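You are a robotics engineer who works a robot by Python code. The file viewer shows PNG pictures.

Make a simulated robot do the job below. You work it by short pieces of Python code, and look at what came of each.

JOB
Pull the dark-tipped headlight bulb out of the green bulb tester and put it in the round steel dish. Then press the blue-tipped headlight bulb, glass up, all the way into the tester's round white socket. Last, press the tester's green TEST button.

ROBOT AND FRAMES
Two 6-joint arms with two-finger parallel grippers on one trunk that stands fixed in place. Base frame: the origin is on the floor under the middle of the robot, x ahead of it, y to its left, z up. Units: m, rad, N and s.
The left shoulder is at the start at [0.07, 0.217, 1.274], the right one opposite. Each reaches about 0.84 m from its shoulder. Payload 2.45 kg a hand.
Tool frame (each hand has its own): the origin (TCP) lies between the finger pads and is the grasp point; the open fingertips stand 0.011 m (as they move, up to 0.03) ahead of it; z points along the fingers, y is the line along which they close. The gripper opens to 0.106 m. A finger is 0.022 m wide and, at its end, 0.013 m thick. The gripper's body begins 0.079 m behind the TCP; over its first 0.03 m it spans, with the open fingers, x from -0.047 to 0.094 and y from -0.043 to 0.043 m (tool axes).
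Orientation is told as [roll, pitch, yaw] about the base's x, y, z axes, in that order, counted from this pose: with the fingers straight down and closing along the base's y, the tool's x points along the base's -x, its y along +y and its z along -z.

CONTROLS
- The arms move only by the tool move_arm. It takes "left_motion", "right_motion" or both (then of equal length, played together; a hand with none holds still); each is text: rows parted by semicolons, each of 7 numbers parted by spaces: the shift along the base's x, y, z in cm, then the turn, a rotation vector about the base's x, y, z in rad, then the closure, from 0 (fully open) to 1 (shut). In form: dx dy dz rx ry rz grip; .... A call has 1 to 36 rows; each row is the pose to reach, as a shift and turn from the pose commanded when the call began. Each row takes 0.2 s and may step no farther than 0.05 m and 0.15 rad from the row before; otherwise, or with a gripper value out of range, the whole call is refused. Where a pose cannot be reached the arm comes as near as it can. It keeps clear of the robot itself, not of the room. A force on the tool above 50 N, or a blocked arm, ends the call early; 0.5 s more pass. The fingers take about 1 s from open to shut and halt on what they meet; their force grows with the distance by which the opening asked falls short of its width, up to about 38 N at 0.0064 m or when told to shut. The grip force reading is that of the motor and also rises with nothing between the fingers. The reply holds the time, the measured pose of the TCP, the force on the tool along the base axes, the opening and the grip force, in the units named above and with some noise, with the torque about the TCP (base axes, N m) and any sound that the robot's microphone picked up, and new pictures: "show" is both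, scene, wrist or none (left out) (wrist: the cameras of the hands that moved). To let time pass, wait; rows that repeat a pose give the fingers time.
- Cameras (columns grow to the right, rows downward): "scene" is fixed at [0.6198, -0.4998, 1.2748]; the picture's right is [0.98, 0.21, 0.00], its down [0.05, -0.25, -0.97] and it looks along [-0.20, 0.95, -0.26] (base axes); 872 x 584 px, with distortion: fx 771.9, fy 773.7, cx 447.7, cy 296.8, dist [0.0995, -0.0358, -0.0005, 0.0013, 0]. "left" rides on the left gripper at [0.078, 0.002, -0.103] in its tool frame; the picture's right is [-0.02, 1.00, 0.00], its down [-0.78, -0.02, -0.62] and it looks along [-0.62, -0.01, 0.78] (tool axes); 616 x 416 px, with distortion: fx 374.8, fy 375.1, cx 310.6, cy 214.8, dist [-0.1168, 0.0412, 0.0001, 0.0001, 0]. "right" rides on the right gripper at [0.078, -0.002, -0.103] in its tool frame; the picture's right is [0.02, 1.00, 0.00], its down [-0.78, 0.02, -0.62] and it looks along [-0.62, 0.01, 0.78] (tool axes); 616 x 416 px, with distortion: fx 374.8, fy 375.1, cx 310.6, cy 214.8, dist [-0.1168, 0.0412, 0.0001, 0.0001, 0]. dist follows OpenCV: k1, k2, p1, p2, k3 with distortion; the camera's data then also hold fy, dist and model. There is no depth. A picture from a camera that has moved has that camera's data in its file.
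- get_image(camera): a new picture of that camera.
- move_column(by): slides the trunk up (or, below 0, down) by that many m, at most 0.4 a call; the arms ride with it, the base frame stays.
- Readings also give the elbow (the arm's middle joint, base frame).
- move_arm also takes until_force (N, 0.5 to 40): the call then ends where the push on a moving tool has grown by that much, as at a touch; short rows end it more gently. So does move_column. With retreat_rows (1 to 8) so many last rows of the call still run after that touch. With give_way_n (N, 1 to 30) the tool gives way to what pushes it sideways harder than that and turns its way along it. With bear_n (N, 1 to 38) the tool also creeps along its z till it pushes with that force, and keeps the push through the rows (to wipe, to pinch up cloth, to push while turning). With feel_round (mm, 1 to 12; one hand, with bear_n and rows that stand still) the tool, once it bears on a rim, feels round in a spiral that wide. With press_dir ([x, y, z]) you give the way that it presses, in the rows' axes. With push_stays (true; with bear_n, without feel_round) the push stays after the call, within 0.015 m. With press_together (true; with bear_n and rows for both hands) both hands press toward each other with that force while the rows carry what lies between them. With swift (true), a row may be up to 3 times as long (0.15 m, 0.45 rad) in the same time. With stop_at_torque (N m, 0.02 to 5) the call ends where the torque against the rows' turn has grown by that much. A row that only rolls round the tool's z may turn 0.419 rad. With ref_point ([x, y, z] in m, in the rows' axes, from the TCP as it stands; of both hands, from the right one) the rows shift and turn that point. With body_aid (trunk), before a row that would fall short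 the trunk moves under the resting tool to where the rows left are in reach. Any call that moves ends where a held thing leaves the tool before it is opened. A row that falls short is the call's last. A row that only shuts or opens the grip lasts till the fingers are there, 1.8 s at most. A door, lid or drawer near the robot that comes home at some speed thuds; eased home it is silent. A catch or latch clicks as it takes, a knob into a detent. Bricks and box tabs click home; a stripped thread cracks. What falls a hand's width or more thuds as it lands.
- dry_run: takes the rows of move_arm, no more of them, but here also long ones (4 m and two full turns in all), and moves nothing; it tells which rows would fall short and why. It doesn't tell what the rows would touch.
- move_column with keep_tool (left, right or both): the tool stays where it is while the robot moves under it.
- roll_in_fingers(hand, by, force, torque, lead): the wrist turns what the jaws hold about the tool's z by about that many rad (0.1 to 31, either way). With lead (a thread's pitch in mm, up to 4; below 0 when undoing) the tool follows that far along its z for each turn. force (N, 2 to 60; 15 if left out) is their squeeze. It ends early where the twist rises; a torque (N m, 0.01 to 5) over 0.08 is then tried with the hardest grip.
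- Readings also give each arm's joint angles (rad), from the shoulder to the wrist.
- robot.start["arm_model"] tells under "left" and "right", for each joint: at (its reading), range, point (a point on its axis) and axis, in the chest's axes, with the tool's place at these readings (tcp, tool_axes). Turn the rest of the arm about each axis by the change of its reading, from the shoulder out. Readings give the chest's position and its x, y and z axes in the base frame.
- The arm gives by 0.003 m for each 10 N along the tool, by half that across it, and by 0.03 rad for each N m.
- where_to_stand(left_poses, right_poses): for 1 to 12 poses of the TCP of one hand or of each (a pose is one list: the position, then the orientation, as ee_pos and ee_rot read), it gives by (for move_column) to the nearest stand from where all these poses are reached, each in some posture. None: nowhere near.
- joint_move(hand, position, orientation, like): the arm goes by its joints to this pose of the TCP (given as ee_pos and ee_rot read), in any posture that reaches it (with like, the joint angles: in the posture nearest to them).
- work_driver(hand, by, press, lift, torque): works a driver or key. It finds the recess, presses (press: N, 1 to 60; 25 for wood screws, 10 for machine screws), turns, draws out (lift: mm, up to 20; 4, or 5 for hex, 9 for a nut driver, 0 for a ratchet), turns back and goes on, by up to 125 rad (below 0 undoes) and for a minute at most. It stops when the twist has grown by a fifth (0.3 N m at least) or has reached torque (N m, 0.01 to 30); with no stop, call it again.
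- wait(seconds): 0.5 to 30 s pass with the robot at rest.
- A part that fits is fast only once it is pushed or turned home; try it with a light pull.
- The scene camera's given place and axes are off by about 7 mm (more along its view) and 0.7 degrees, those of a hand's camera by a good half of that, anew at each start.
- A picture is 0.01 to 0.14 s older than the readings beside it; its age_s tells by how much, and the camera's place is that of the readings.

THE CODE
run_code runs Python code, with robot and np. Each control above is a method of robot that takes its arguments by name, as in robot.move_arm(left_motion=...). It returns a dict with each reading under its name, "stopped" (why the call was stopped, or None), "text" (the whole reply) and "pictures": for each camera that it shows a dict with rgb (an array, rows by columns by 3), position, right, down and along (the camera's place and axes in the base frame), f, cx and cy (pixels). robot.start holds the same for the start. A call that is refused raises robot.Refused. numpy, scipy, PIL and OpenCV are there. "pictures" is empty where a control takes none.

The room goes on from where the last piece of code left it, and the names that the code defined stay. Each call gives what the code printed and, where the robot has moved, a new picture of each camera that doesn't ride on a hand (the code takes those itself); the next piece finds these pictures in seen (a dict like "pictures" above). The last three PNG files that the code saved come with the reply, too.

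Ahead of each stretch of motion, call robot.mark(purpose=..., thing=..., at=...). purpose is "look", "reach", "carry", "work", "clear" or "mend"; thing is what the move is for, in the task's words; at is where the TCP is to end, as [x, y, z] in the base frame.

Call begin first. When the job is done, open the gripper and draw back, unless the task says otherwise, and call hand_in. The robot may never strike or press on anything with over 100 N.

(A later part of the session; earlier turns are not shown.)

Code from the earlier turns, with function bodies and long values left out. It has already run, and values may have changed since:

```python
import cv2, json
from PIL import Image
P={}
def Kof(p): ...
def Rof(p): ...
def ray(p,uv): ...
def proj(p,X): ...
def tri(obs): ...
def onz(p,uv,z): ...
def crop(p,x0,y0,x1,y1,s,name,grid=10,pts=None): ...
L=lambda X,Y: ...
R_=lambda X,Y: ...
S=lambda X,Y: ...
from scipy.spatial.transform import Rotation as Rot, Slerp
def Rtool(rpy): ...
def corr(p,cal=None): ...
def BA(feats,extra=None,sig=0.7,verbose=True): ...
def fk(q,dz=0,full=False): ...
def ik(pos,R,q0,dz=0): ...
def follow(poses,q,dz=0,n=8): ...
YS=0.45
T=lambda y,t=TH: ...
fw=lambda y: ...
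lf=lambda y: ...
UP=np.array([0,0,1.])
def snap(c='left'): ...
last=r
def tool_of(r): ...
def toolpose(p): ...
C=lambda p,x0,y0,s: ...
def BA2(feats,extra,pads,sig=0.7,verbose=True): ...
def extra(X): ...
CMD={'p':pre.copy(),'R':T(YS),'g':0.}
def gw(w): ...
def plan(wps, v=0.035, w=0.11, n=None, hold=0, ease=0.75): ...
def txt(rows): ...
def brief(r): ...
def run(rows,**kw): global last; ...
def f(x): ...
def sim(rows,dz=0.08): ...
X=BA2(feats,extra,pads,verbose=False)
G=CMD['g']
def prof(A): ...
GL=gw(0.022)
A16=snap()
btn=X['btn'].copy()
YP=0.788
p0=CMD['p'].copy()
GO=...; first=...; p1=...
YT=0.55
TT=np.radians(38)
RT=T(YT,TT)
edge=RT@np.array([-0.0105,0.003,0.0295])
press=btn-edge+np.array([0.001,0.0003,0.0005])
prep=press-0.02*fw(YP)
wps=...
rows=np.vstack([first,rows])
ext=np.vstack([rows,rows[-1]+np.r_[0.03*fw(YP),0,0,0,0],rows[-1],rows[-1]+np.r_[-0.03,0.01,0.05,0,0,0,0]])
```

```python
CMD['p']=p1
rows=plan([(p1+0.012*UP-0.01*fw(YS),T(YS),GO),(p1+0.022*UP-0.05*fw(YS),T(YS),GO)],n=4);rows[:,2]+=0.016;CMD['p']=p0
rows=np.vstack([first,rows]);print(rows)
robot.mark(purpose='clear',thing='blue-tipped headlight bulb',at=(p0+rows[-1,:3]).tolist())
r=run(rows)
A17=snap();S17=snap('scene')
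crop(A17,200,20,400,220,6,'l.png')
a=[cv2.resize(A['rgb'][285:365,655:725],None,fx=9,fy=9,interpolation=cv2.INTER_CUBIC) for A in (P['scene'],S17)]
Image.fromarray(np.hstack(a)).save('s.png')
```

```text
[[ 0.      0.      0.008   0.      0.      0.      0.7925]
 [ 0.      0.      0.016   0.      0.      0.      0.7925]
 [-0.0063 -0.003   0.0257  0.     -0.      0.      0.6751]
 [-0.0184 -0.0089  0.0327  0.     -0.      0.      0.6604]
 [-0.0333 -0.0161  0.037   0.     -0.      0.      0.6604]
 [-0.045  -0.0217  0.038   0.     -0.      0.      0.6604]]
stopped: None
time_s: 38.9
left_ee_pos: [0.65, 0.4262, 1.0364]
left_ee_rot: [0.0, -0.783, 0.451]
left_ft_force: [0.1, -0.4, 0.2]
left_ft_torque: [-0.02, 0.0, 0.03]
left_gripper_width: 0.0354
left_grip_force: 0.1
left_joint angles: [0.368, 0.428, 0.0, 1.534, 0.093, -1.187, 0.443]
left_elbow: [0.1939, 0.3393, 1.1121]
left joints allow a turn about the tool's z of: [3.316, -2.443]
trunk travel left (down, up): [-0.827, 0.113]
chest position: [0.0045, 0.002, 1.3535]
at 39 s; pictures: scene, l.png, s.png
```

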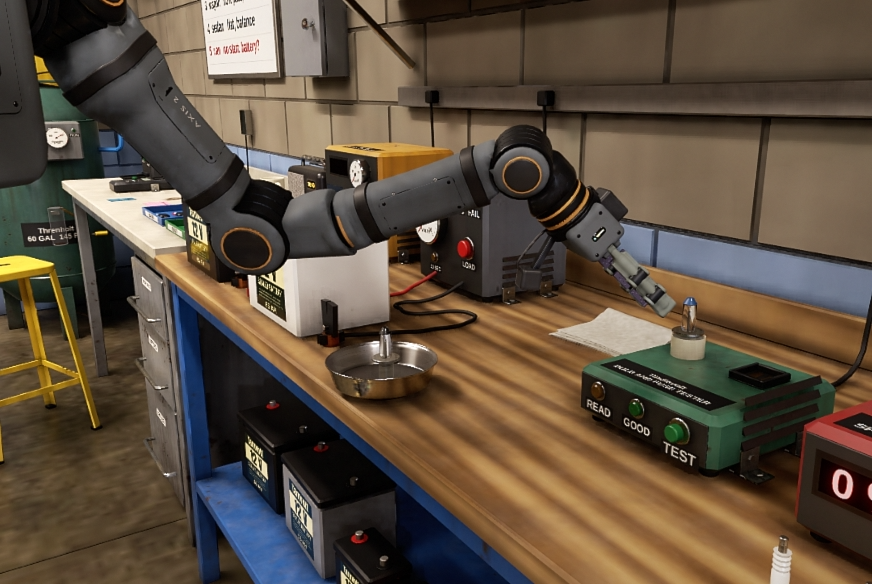

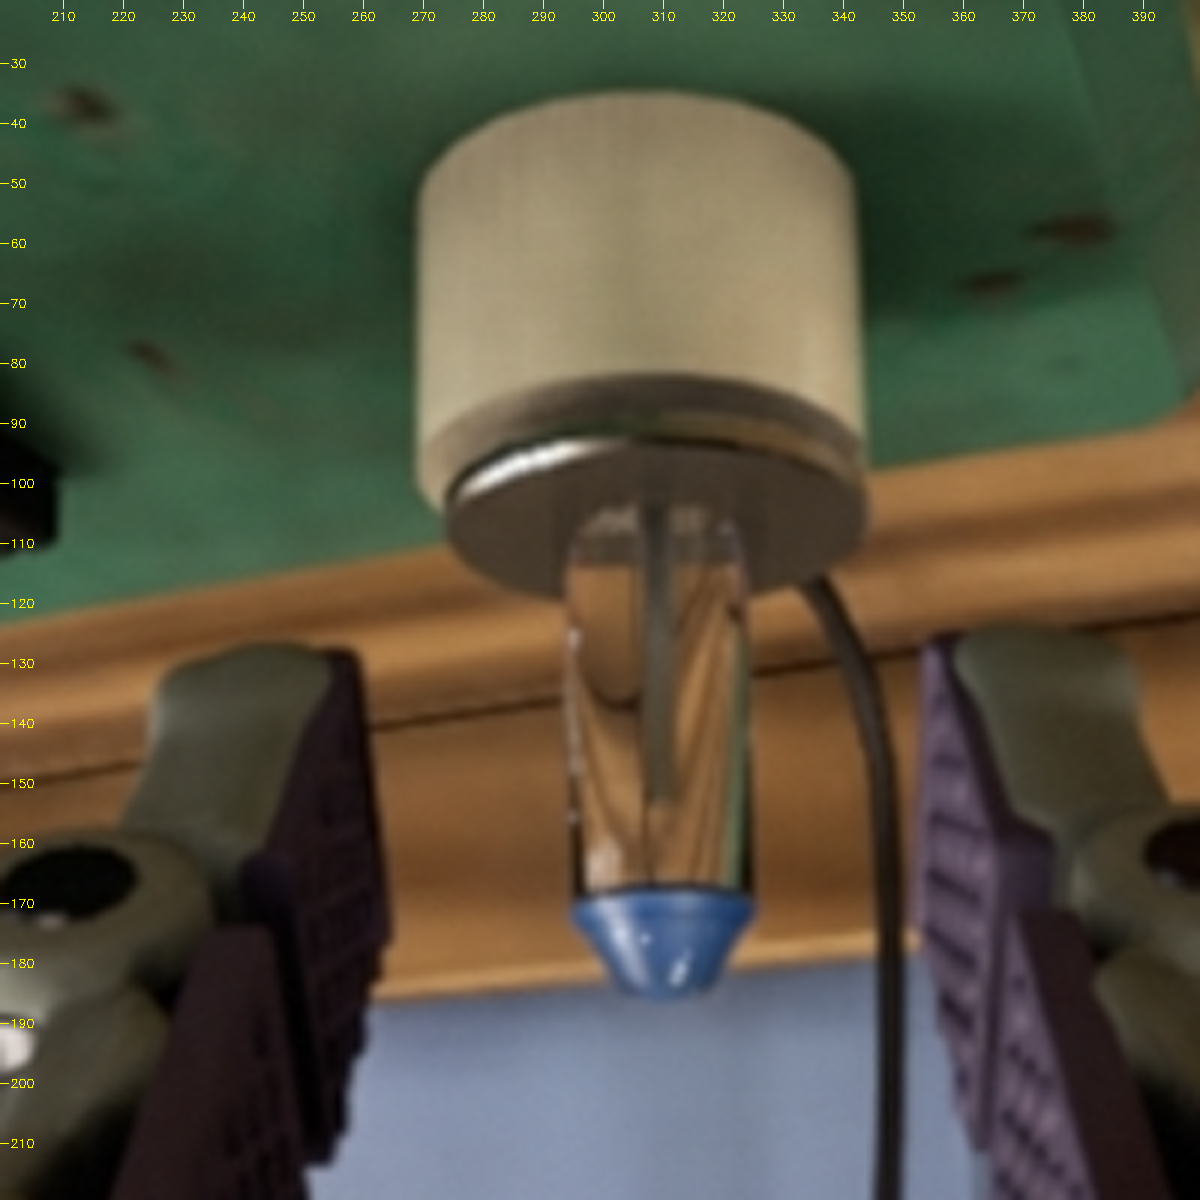

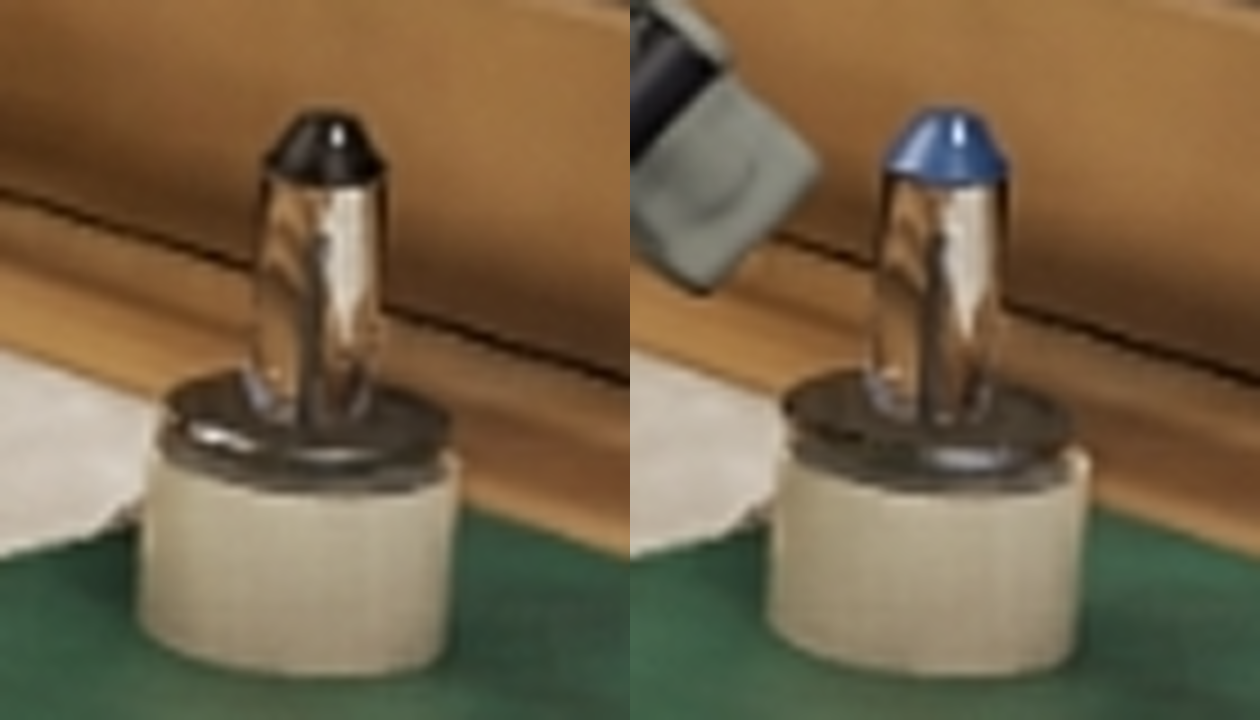

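```python
wps=[(np.array([0.632,0.335,1.022]),T(0.5,np.radians(42)),0.85),(np.array([0.635,0.262,0.982]),RT,1.0),(prep,RT,1.0)]
rows=plan(wps,v=0.034);print((rows[:,:3]+CMD['p']).round(3),rows[:,6])
d=robot.dry_run(left_motion=txt(rows))['text'];print(d);assert 'every row' in d
robot.mark(purpose='reach',thing='green TEST button',at=press.tolist())
r=run(rows)
A18=snap();S18=snap('scene')
crop(A18,190,30,430,270,5,'l.png',pts=proj(corr(A18),btn));crop(S18,590,370,730,490,8,'s.png')
```

```text
[[0.648 0.415 1.037]
 [0.642 0.394 1.035]
 [0.636 0.369 1.03 ]
 [0.632 0.343 1.024]
 [0.632 0.318 1.016]
 [0.633 0.292 1.004]
 [0.634 0.269 0.989]
 [0.637 0.254 0.971]
 [0.643 0.245 0.953]
 [0.647 0.242 0.941]] [0.6842 0.7266 0.7804 0.8329 0.8888 0.9518 0.9948 1.     1.     1.    ]
every row is in reach
stopped: None
time_s: 42.1
left_ee_pos: [0.6459, 0.2423, 0.9402]
left_ee_rot: [0.001, -0.667, 0.547]
left_ft_force: [0.4, 0.2, 0.2]
left_ft_torque: [0.01, -0.01, 0.02]
left_gripper_width: 0.0
left_grip_force: 31.4
left_joint angles: [0.372, -0.117, 0.0, 1.36, -0.487, -1.173, 0.621]
left_elbow: [0.2041, 0.181, 1.0911]
left joints allow a turn about the tool's z of: [3.491, -2.269]
trunk travel left (down, up): [-0.827, 0.113]
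chest position: [0.0044, 0.0008, 1.3537]
at 42 s; pictures: scene, l.png, s.png
```

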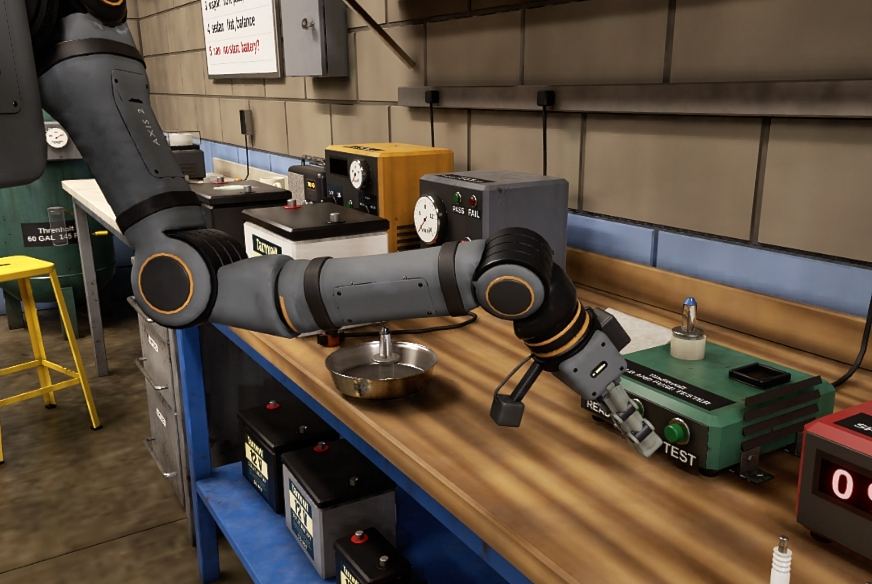

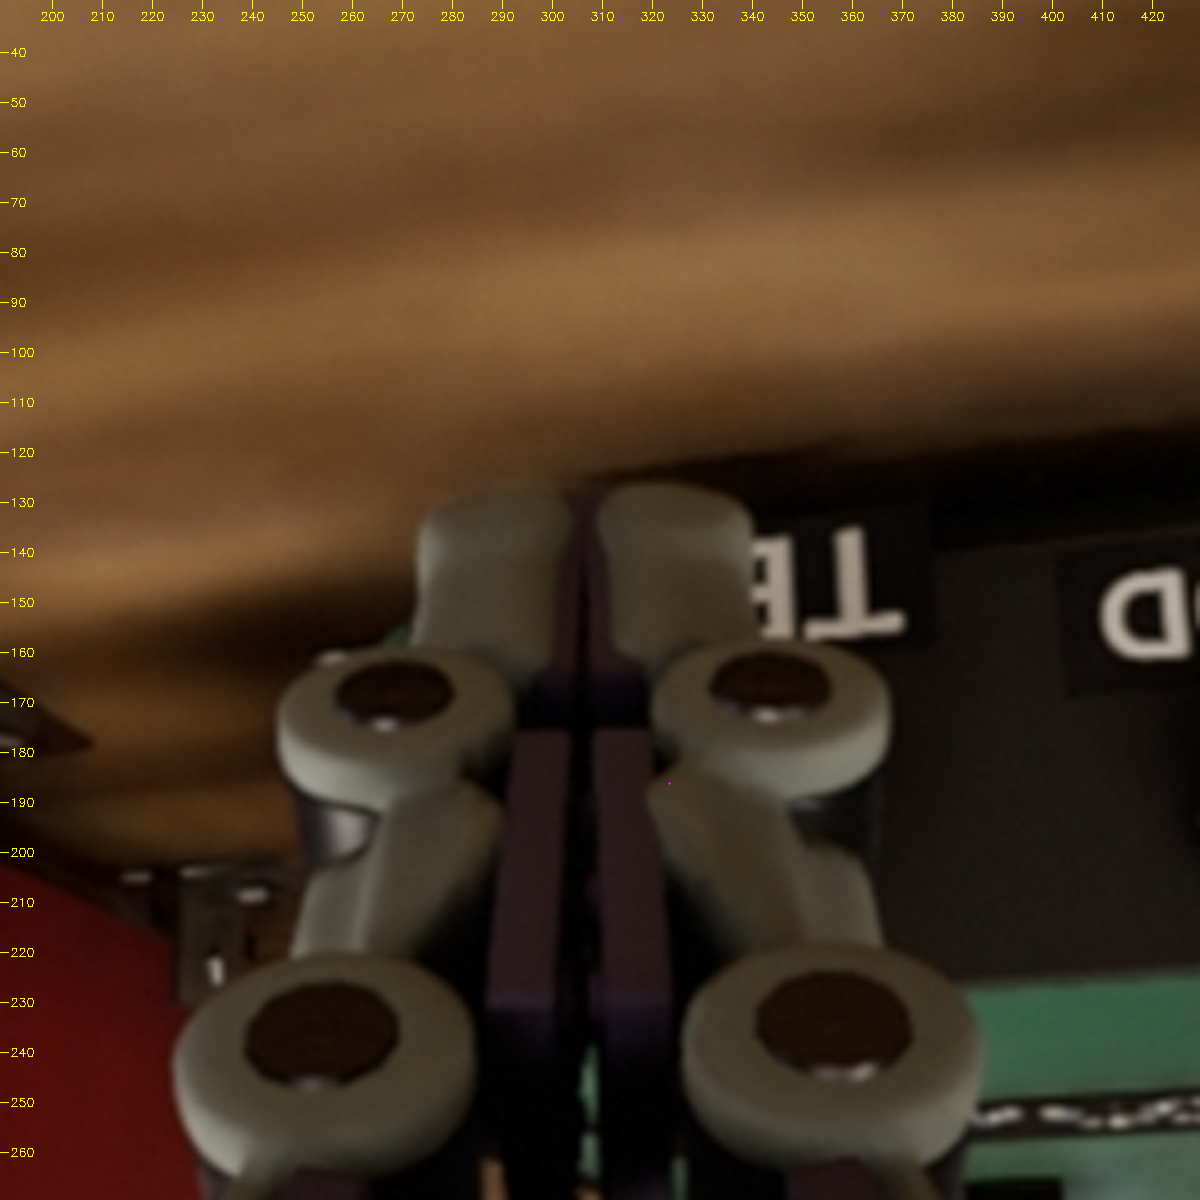

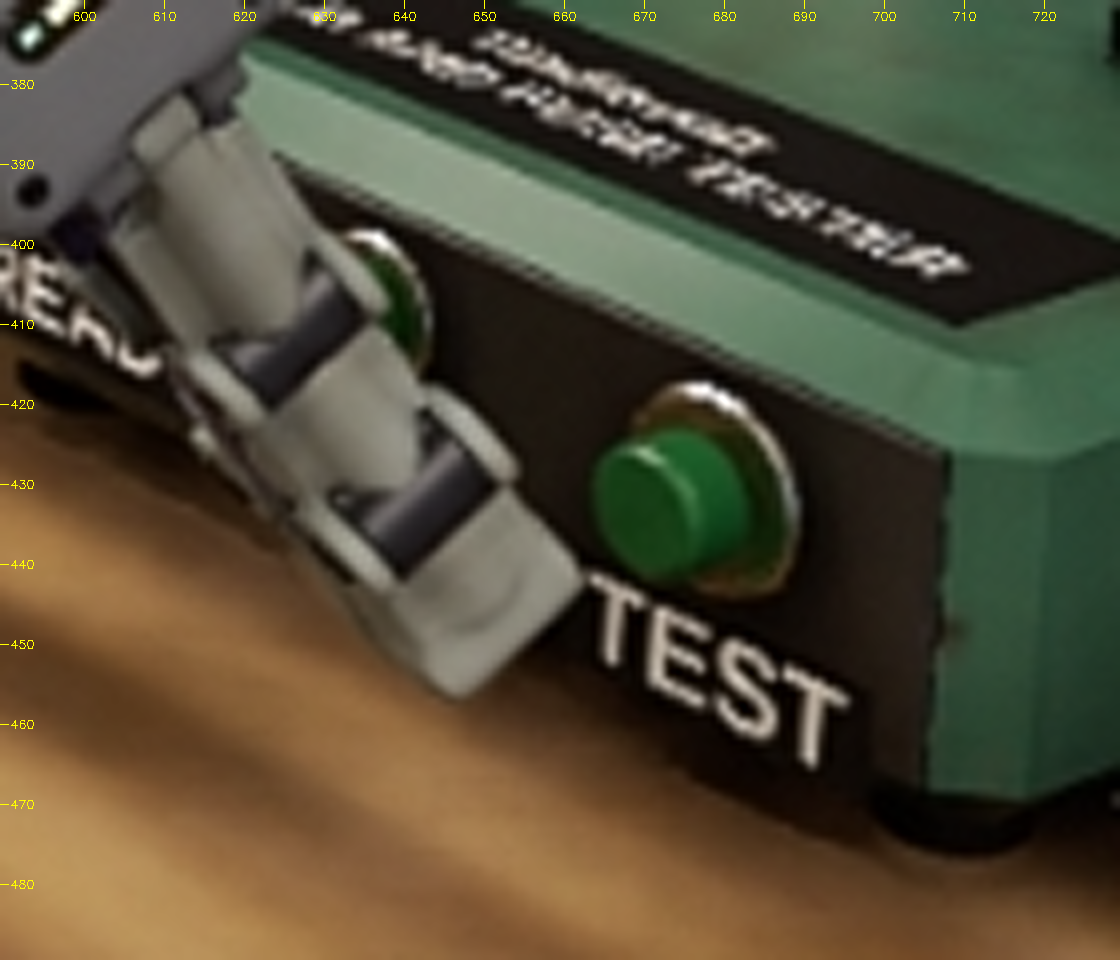

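```python
robot.mark(purpose='work',thing='green TEST button',at=(press+0.004*fw(YP)).tolist())
ds=[0.005,0.010,0.015,0.018,0.0205,0.023,0.025,0.027,0.029,0.031,0.033]
rows=np.array([np.r_[d*fw(YP)+0.0007*UP,0,0,0,1.0] for d in ds])
pb=tool_of(last)[0]
r=run(rows,until_force=9)
print('went',(tool_of(r)[0]-pb)@fw(YP))
A19=snap();S19=snap('scene')
crop(S19,570,280,730,490,5,'s.png');Image.fromarray(A19['rgb']).resize((1232,832),Image.LANCZOS).save('l.png')
```

```text
stopped: stopped in row 10 (left hand): the force on the tool changed by as much as was asked; the commanded pose now lies on the row's line, as far along as the tool got
time_s: 44.6
left_ee_pos: [0.6623, 0.2582, 0.9413]
left_ee_rot: [0.0, -0.653, 0.552]
left_ft_force: [-3.9, -4.1, 1.0]
left_ft_torque: [-0.06, 0.08, -0.01]
left_gripper_width: 0.0
left_grip_force: 31.6
left_joint angles: [0.442, -0.07, 0.0, 1.274, -0.431, -1.166, 0.623]
left_elbow: [0.2226, 0.1932, 1.1005]
left joints allow a turn about the tool's z of: [3.491, -2.269]
trunk travel left (down, up): [-0.827, 0.113]
chest position: [0.004, 0.0002, 1.3545]
heard: click
stopped in row 10 (left hand): the force on the tool changed by as much as was asked; the commanded pose now lies on the row's line, as far along as the tool got
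went 0.022838551838477442
at 45 s; pictures: scene, s.png, l.png
```

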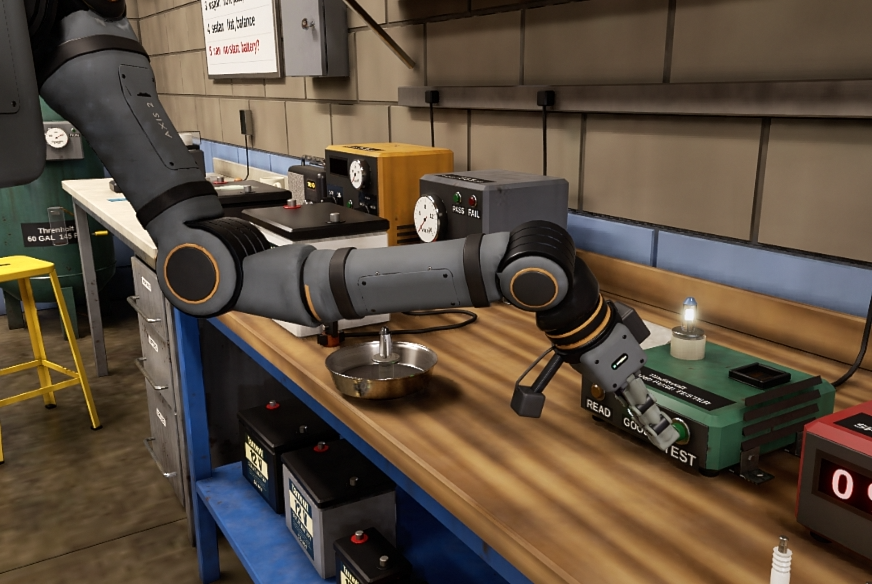

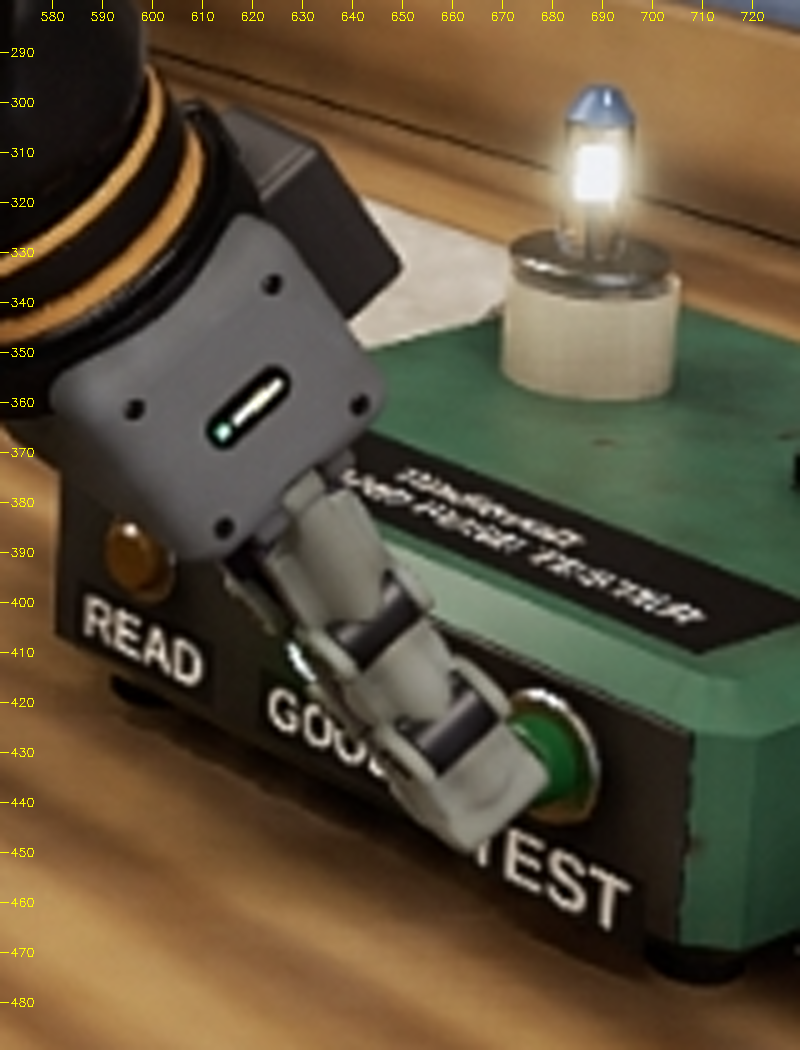

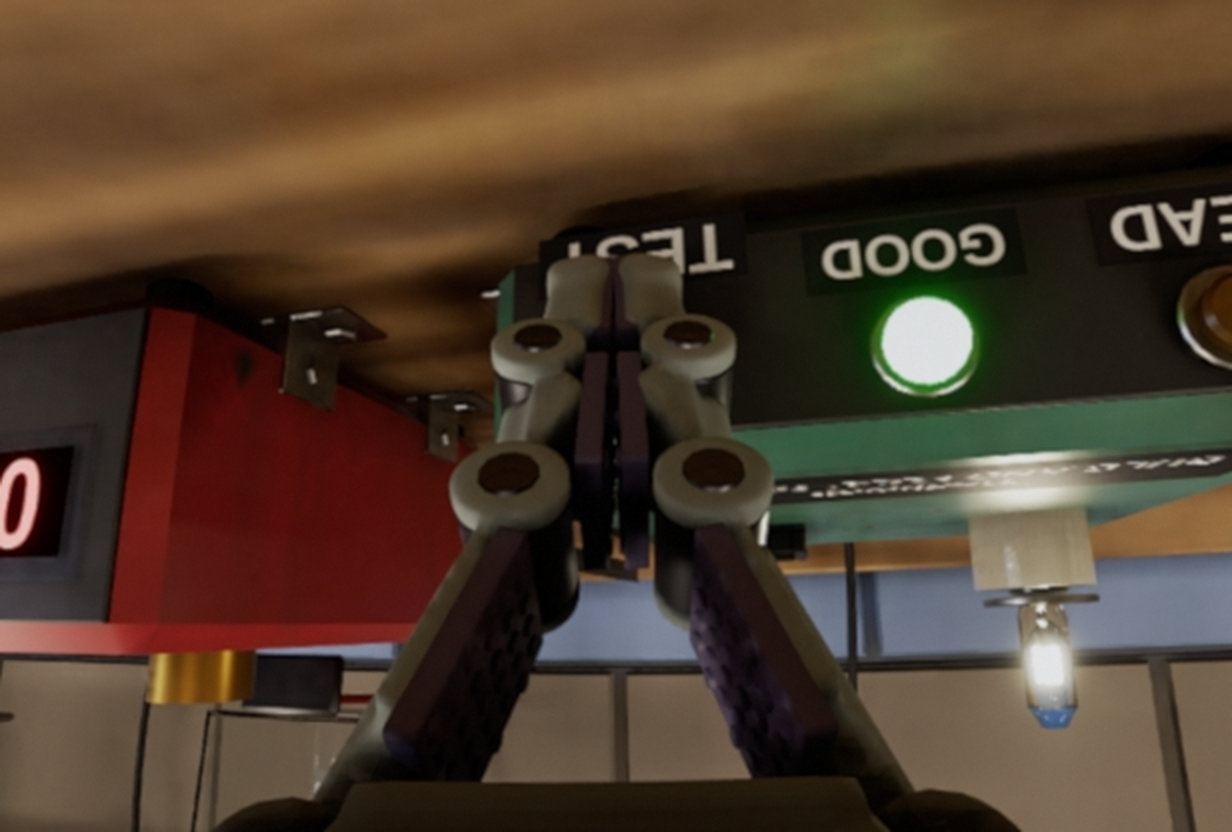

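```python
CMD['R']=RT;p0=CMD['p'].copy()
end=np.array([0.575,0.275,1.07])
wps=[(p0-0.016*fw(YP),RT,1.0),(p0-0.024*fw(YP)+[-0.008,0.008,0.03],RT,0.8),(end,T(0.4,TT),0.0)]
rows=plan(wps,v=0.03);print((rows[:,:3]+p0).round(3),rows[:,6])
d=robot.dry_run(left_motion=txt(rows))['text'];print(d);assert 'every row' in d
robot.mark(purpose='clear',thing='green TEST button',at=end.tolist())
r=run(rows)
A20=snap();S20=snap('scene')
crop(S20,570,280,850,490,4,'s.png');crop(S20,300,310,460,420,6,'d.png')
df=np.abs(S20['rgb'].astype(int)-P['scene']['rgb'].astype(int)).max(axis=2)
Image.fromarray(np.clip(df*3,0,255).astype(np.uint8)).save('diff.png')
```

```text
[[0.655 0.249 0.941]
 [0.645 0.247 0.948]
 [0.637 0.249 0.973]
 [0.626 0.252 0.992]
 [0.615 0.256 1.011]
 [0.604 0.261 1.03 ]
 [0.591 0.266 1.048]
 [0.581 0.272 1.062]
 [0.575 0.275 1.07 ]] [1.     0.9561 0.7898 0.6471 0.5013 0.3521 0.199  0.0704 0.    ]
every row is in reach
stopped: None
time_s: 46.9
left_ee_pos: [0.5763, 0.2762, 1.0697]
left_ee_rot: [-0.005, -0.667, 0.4]
left_ft_force: [0.1, 0.8, -0.4]
left_ft_torque: [-0.01, 0.0, 0.02]
left_gripper_width: 0.1059
left_grip_force: 0.1
left_joint angles: [0.248, 0.037, 0.0, 1.963, -0.204, -1.583, 0.332]
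left_elbow: [0.1713, 0.2262, 1.0725]
left joints allow a turn about the tool's z of: [3.316, -2.618]
trunk travel left (down, up): [-0.827, 0.113]
chest position: [0.0042, 0.0009, 1.3536]
at 47 s; pictures: scene, s.png, d.png, diff.png
```

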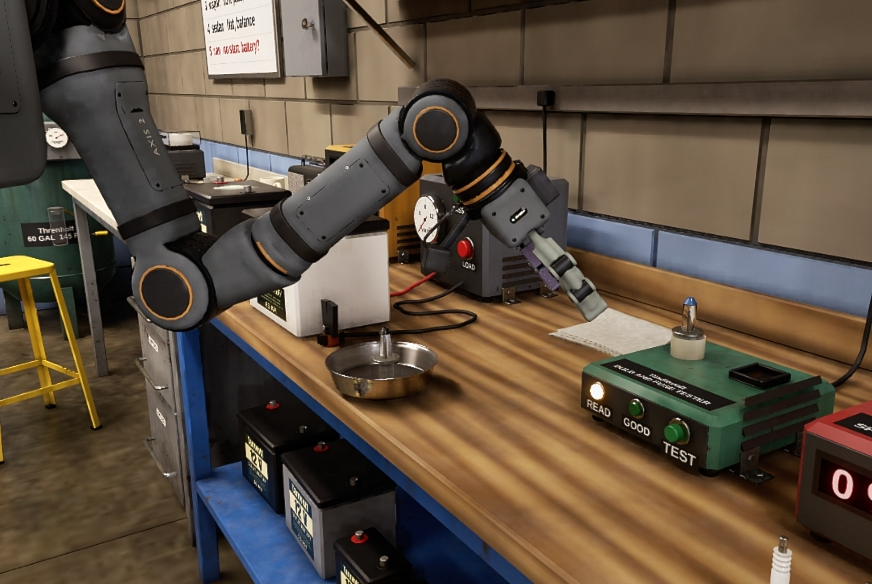

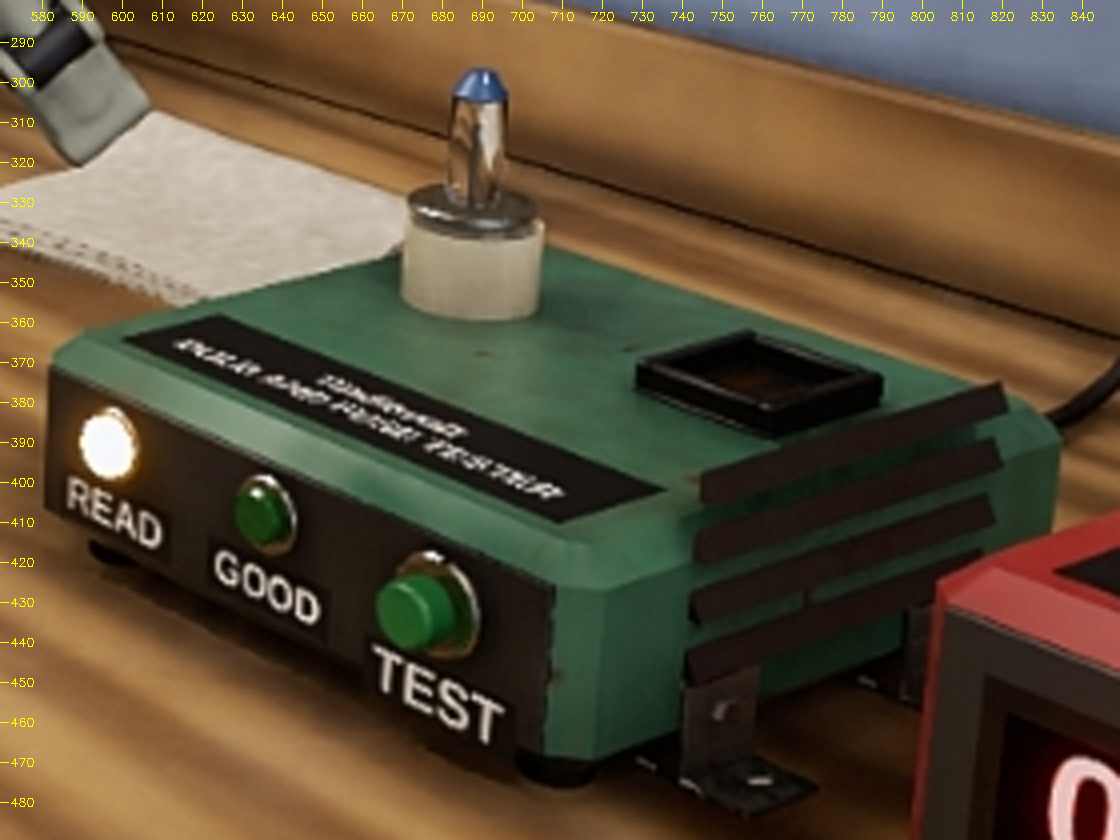

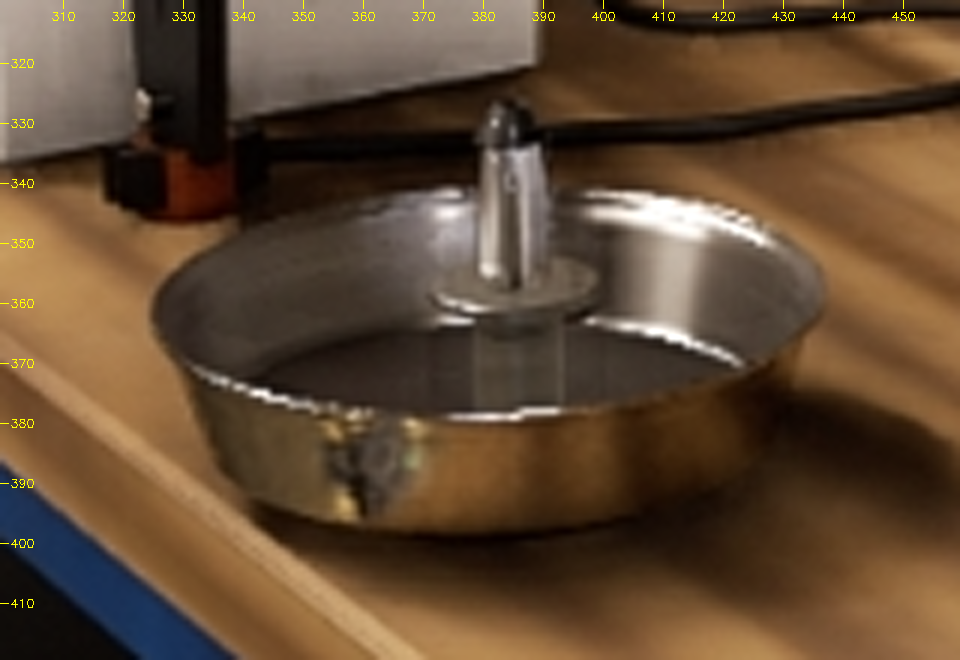

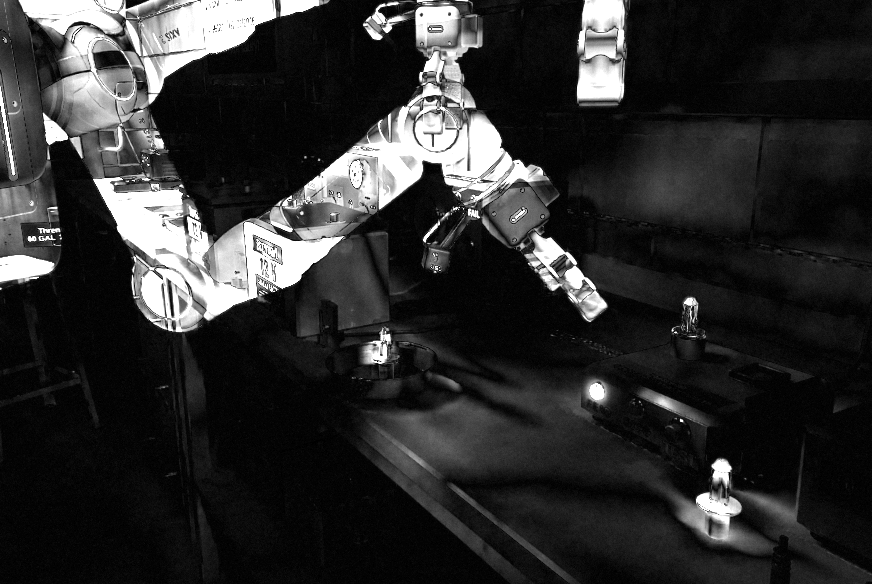

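Request:
hand_in()

```text
Handed in.
```

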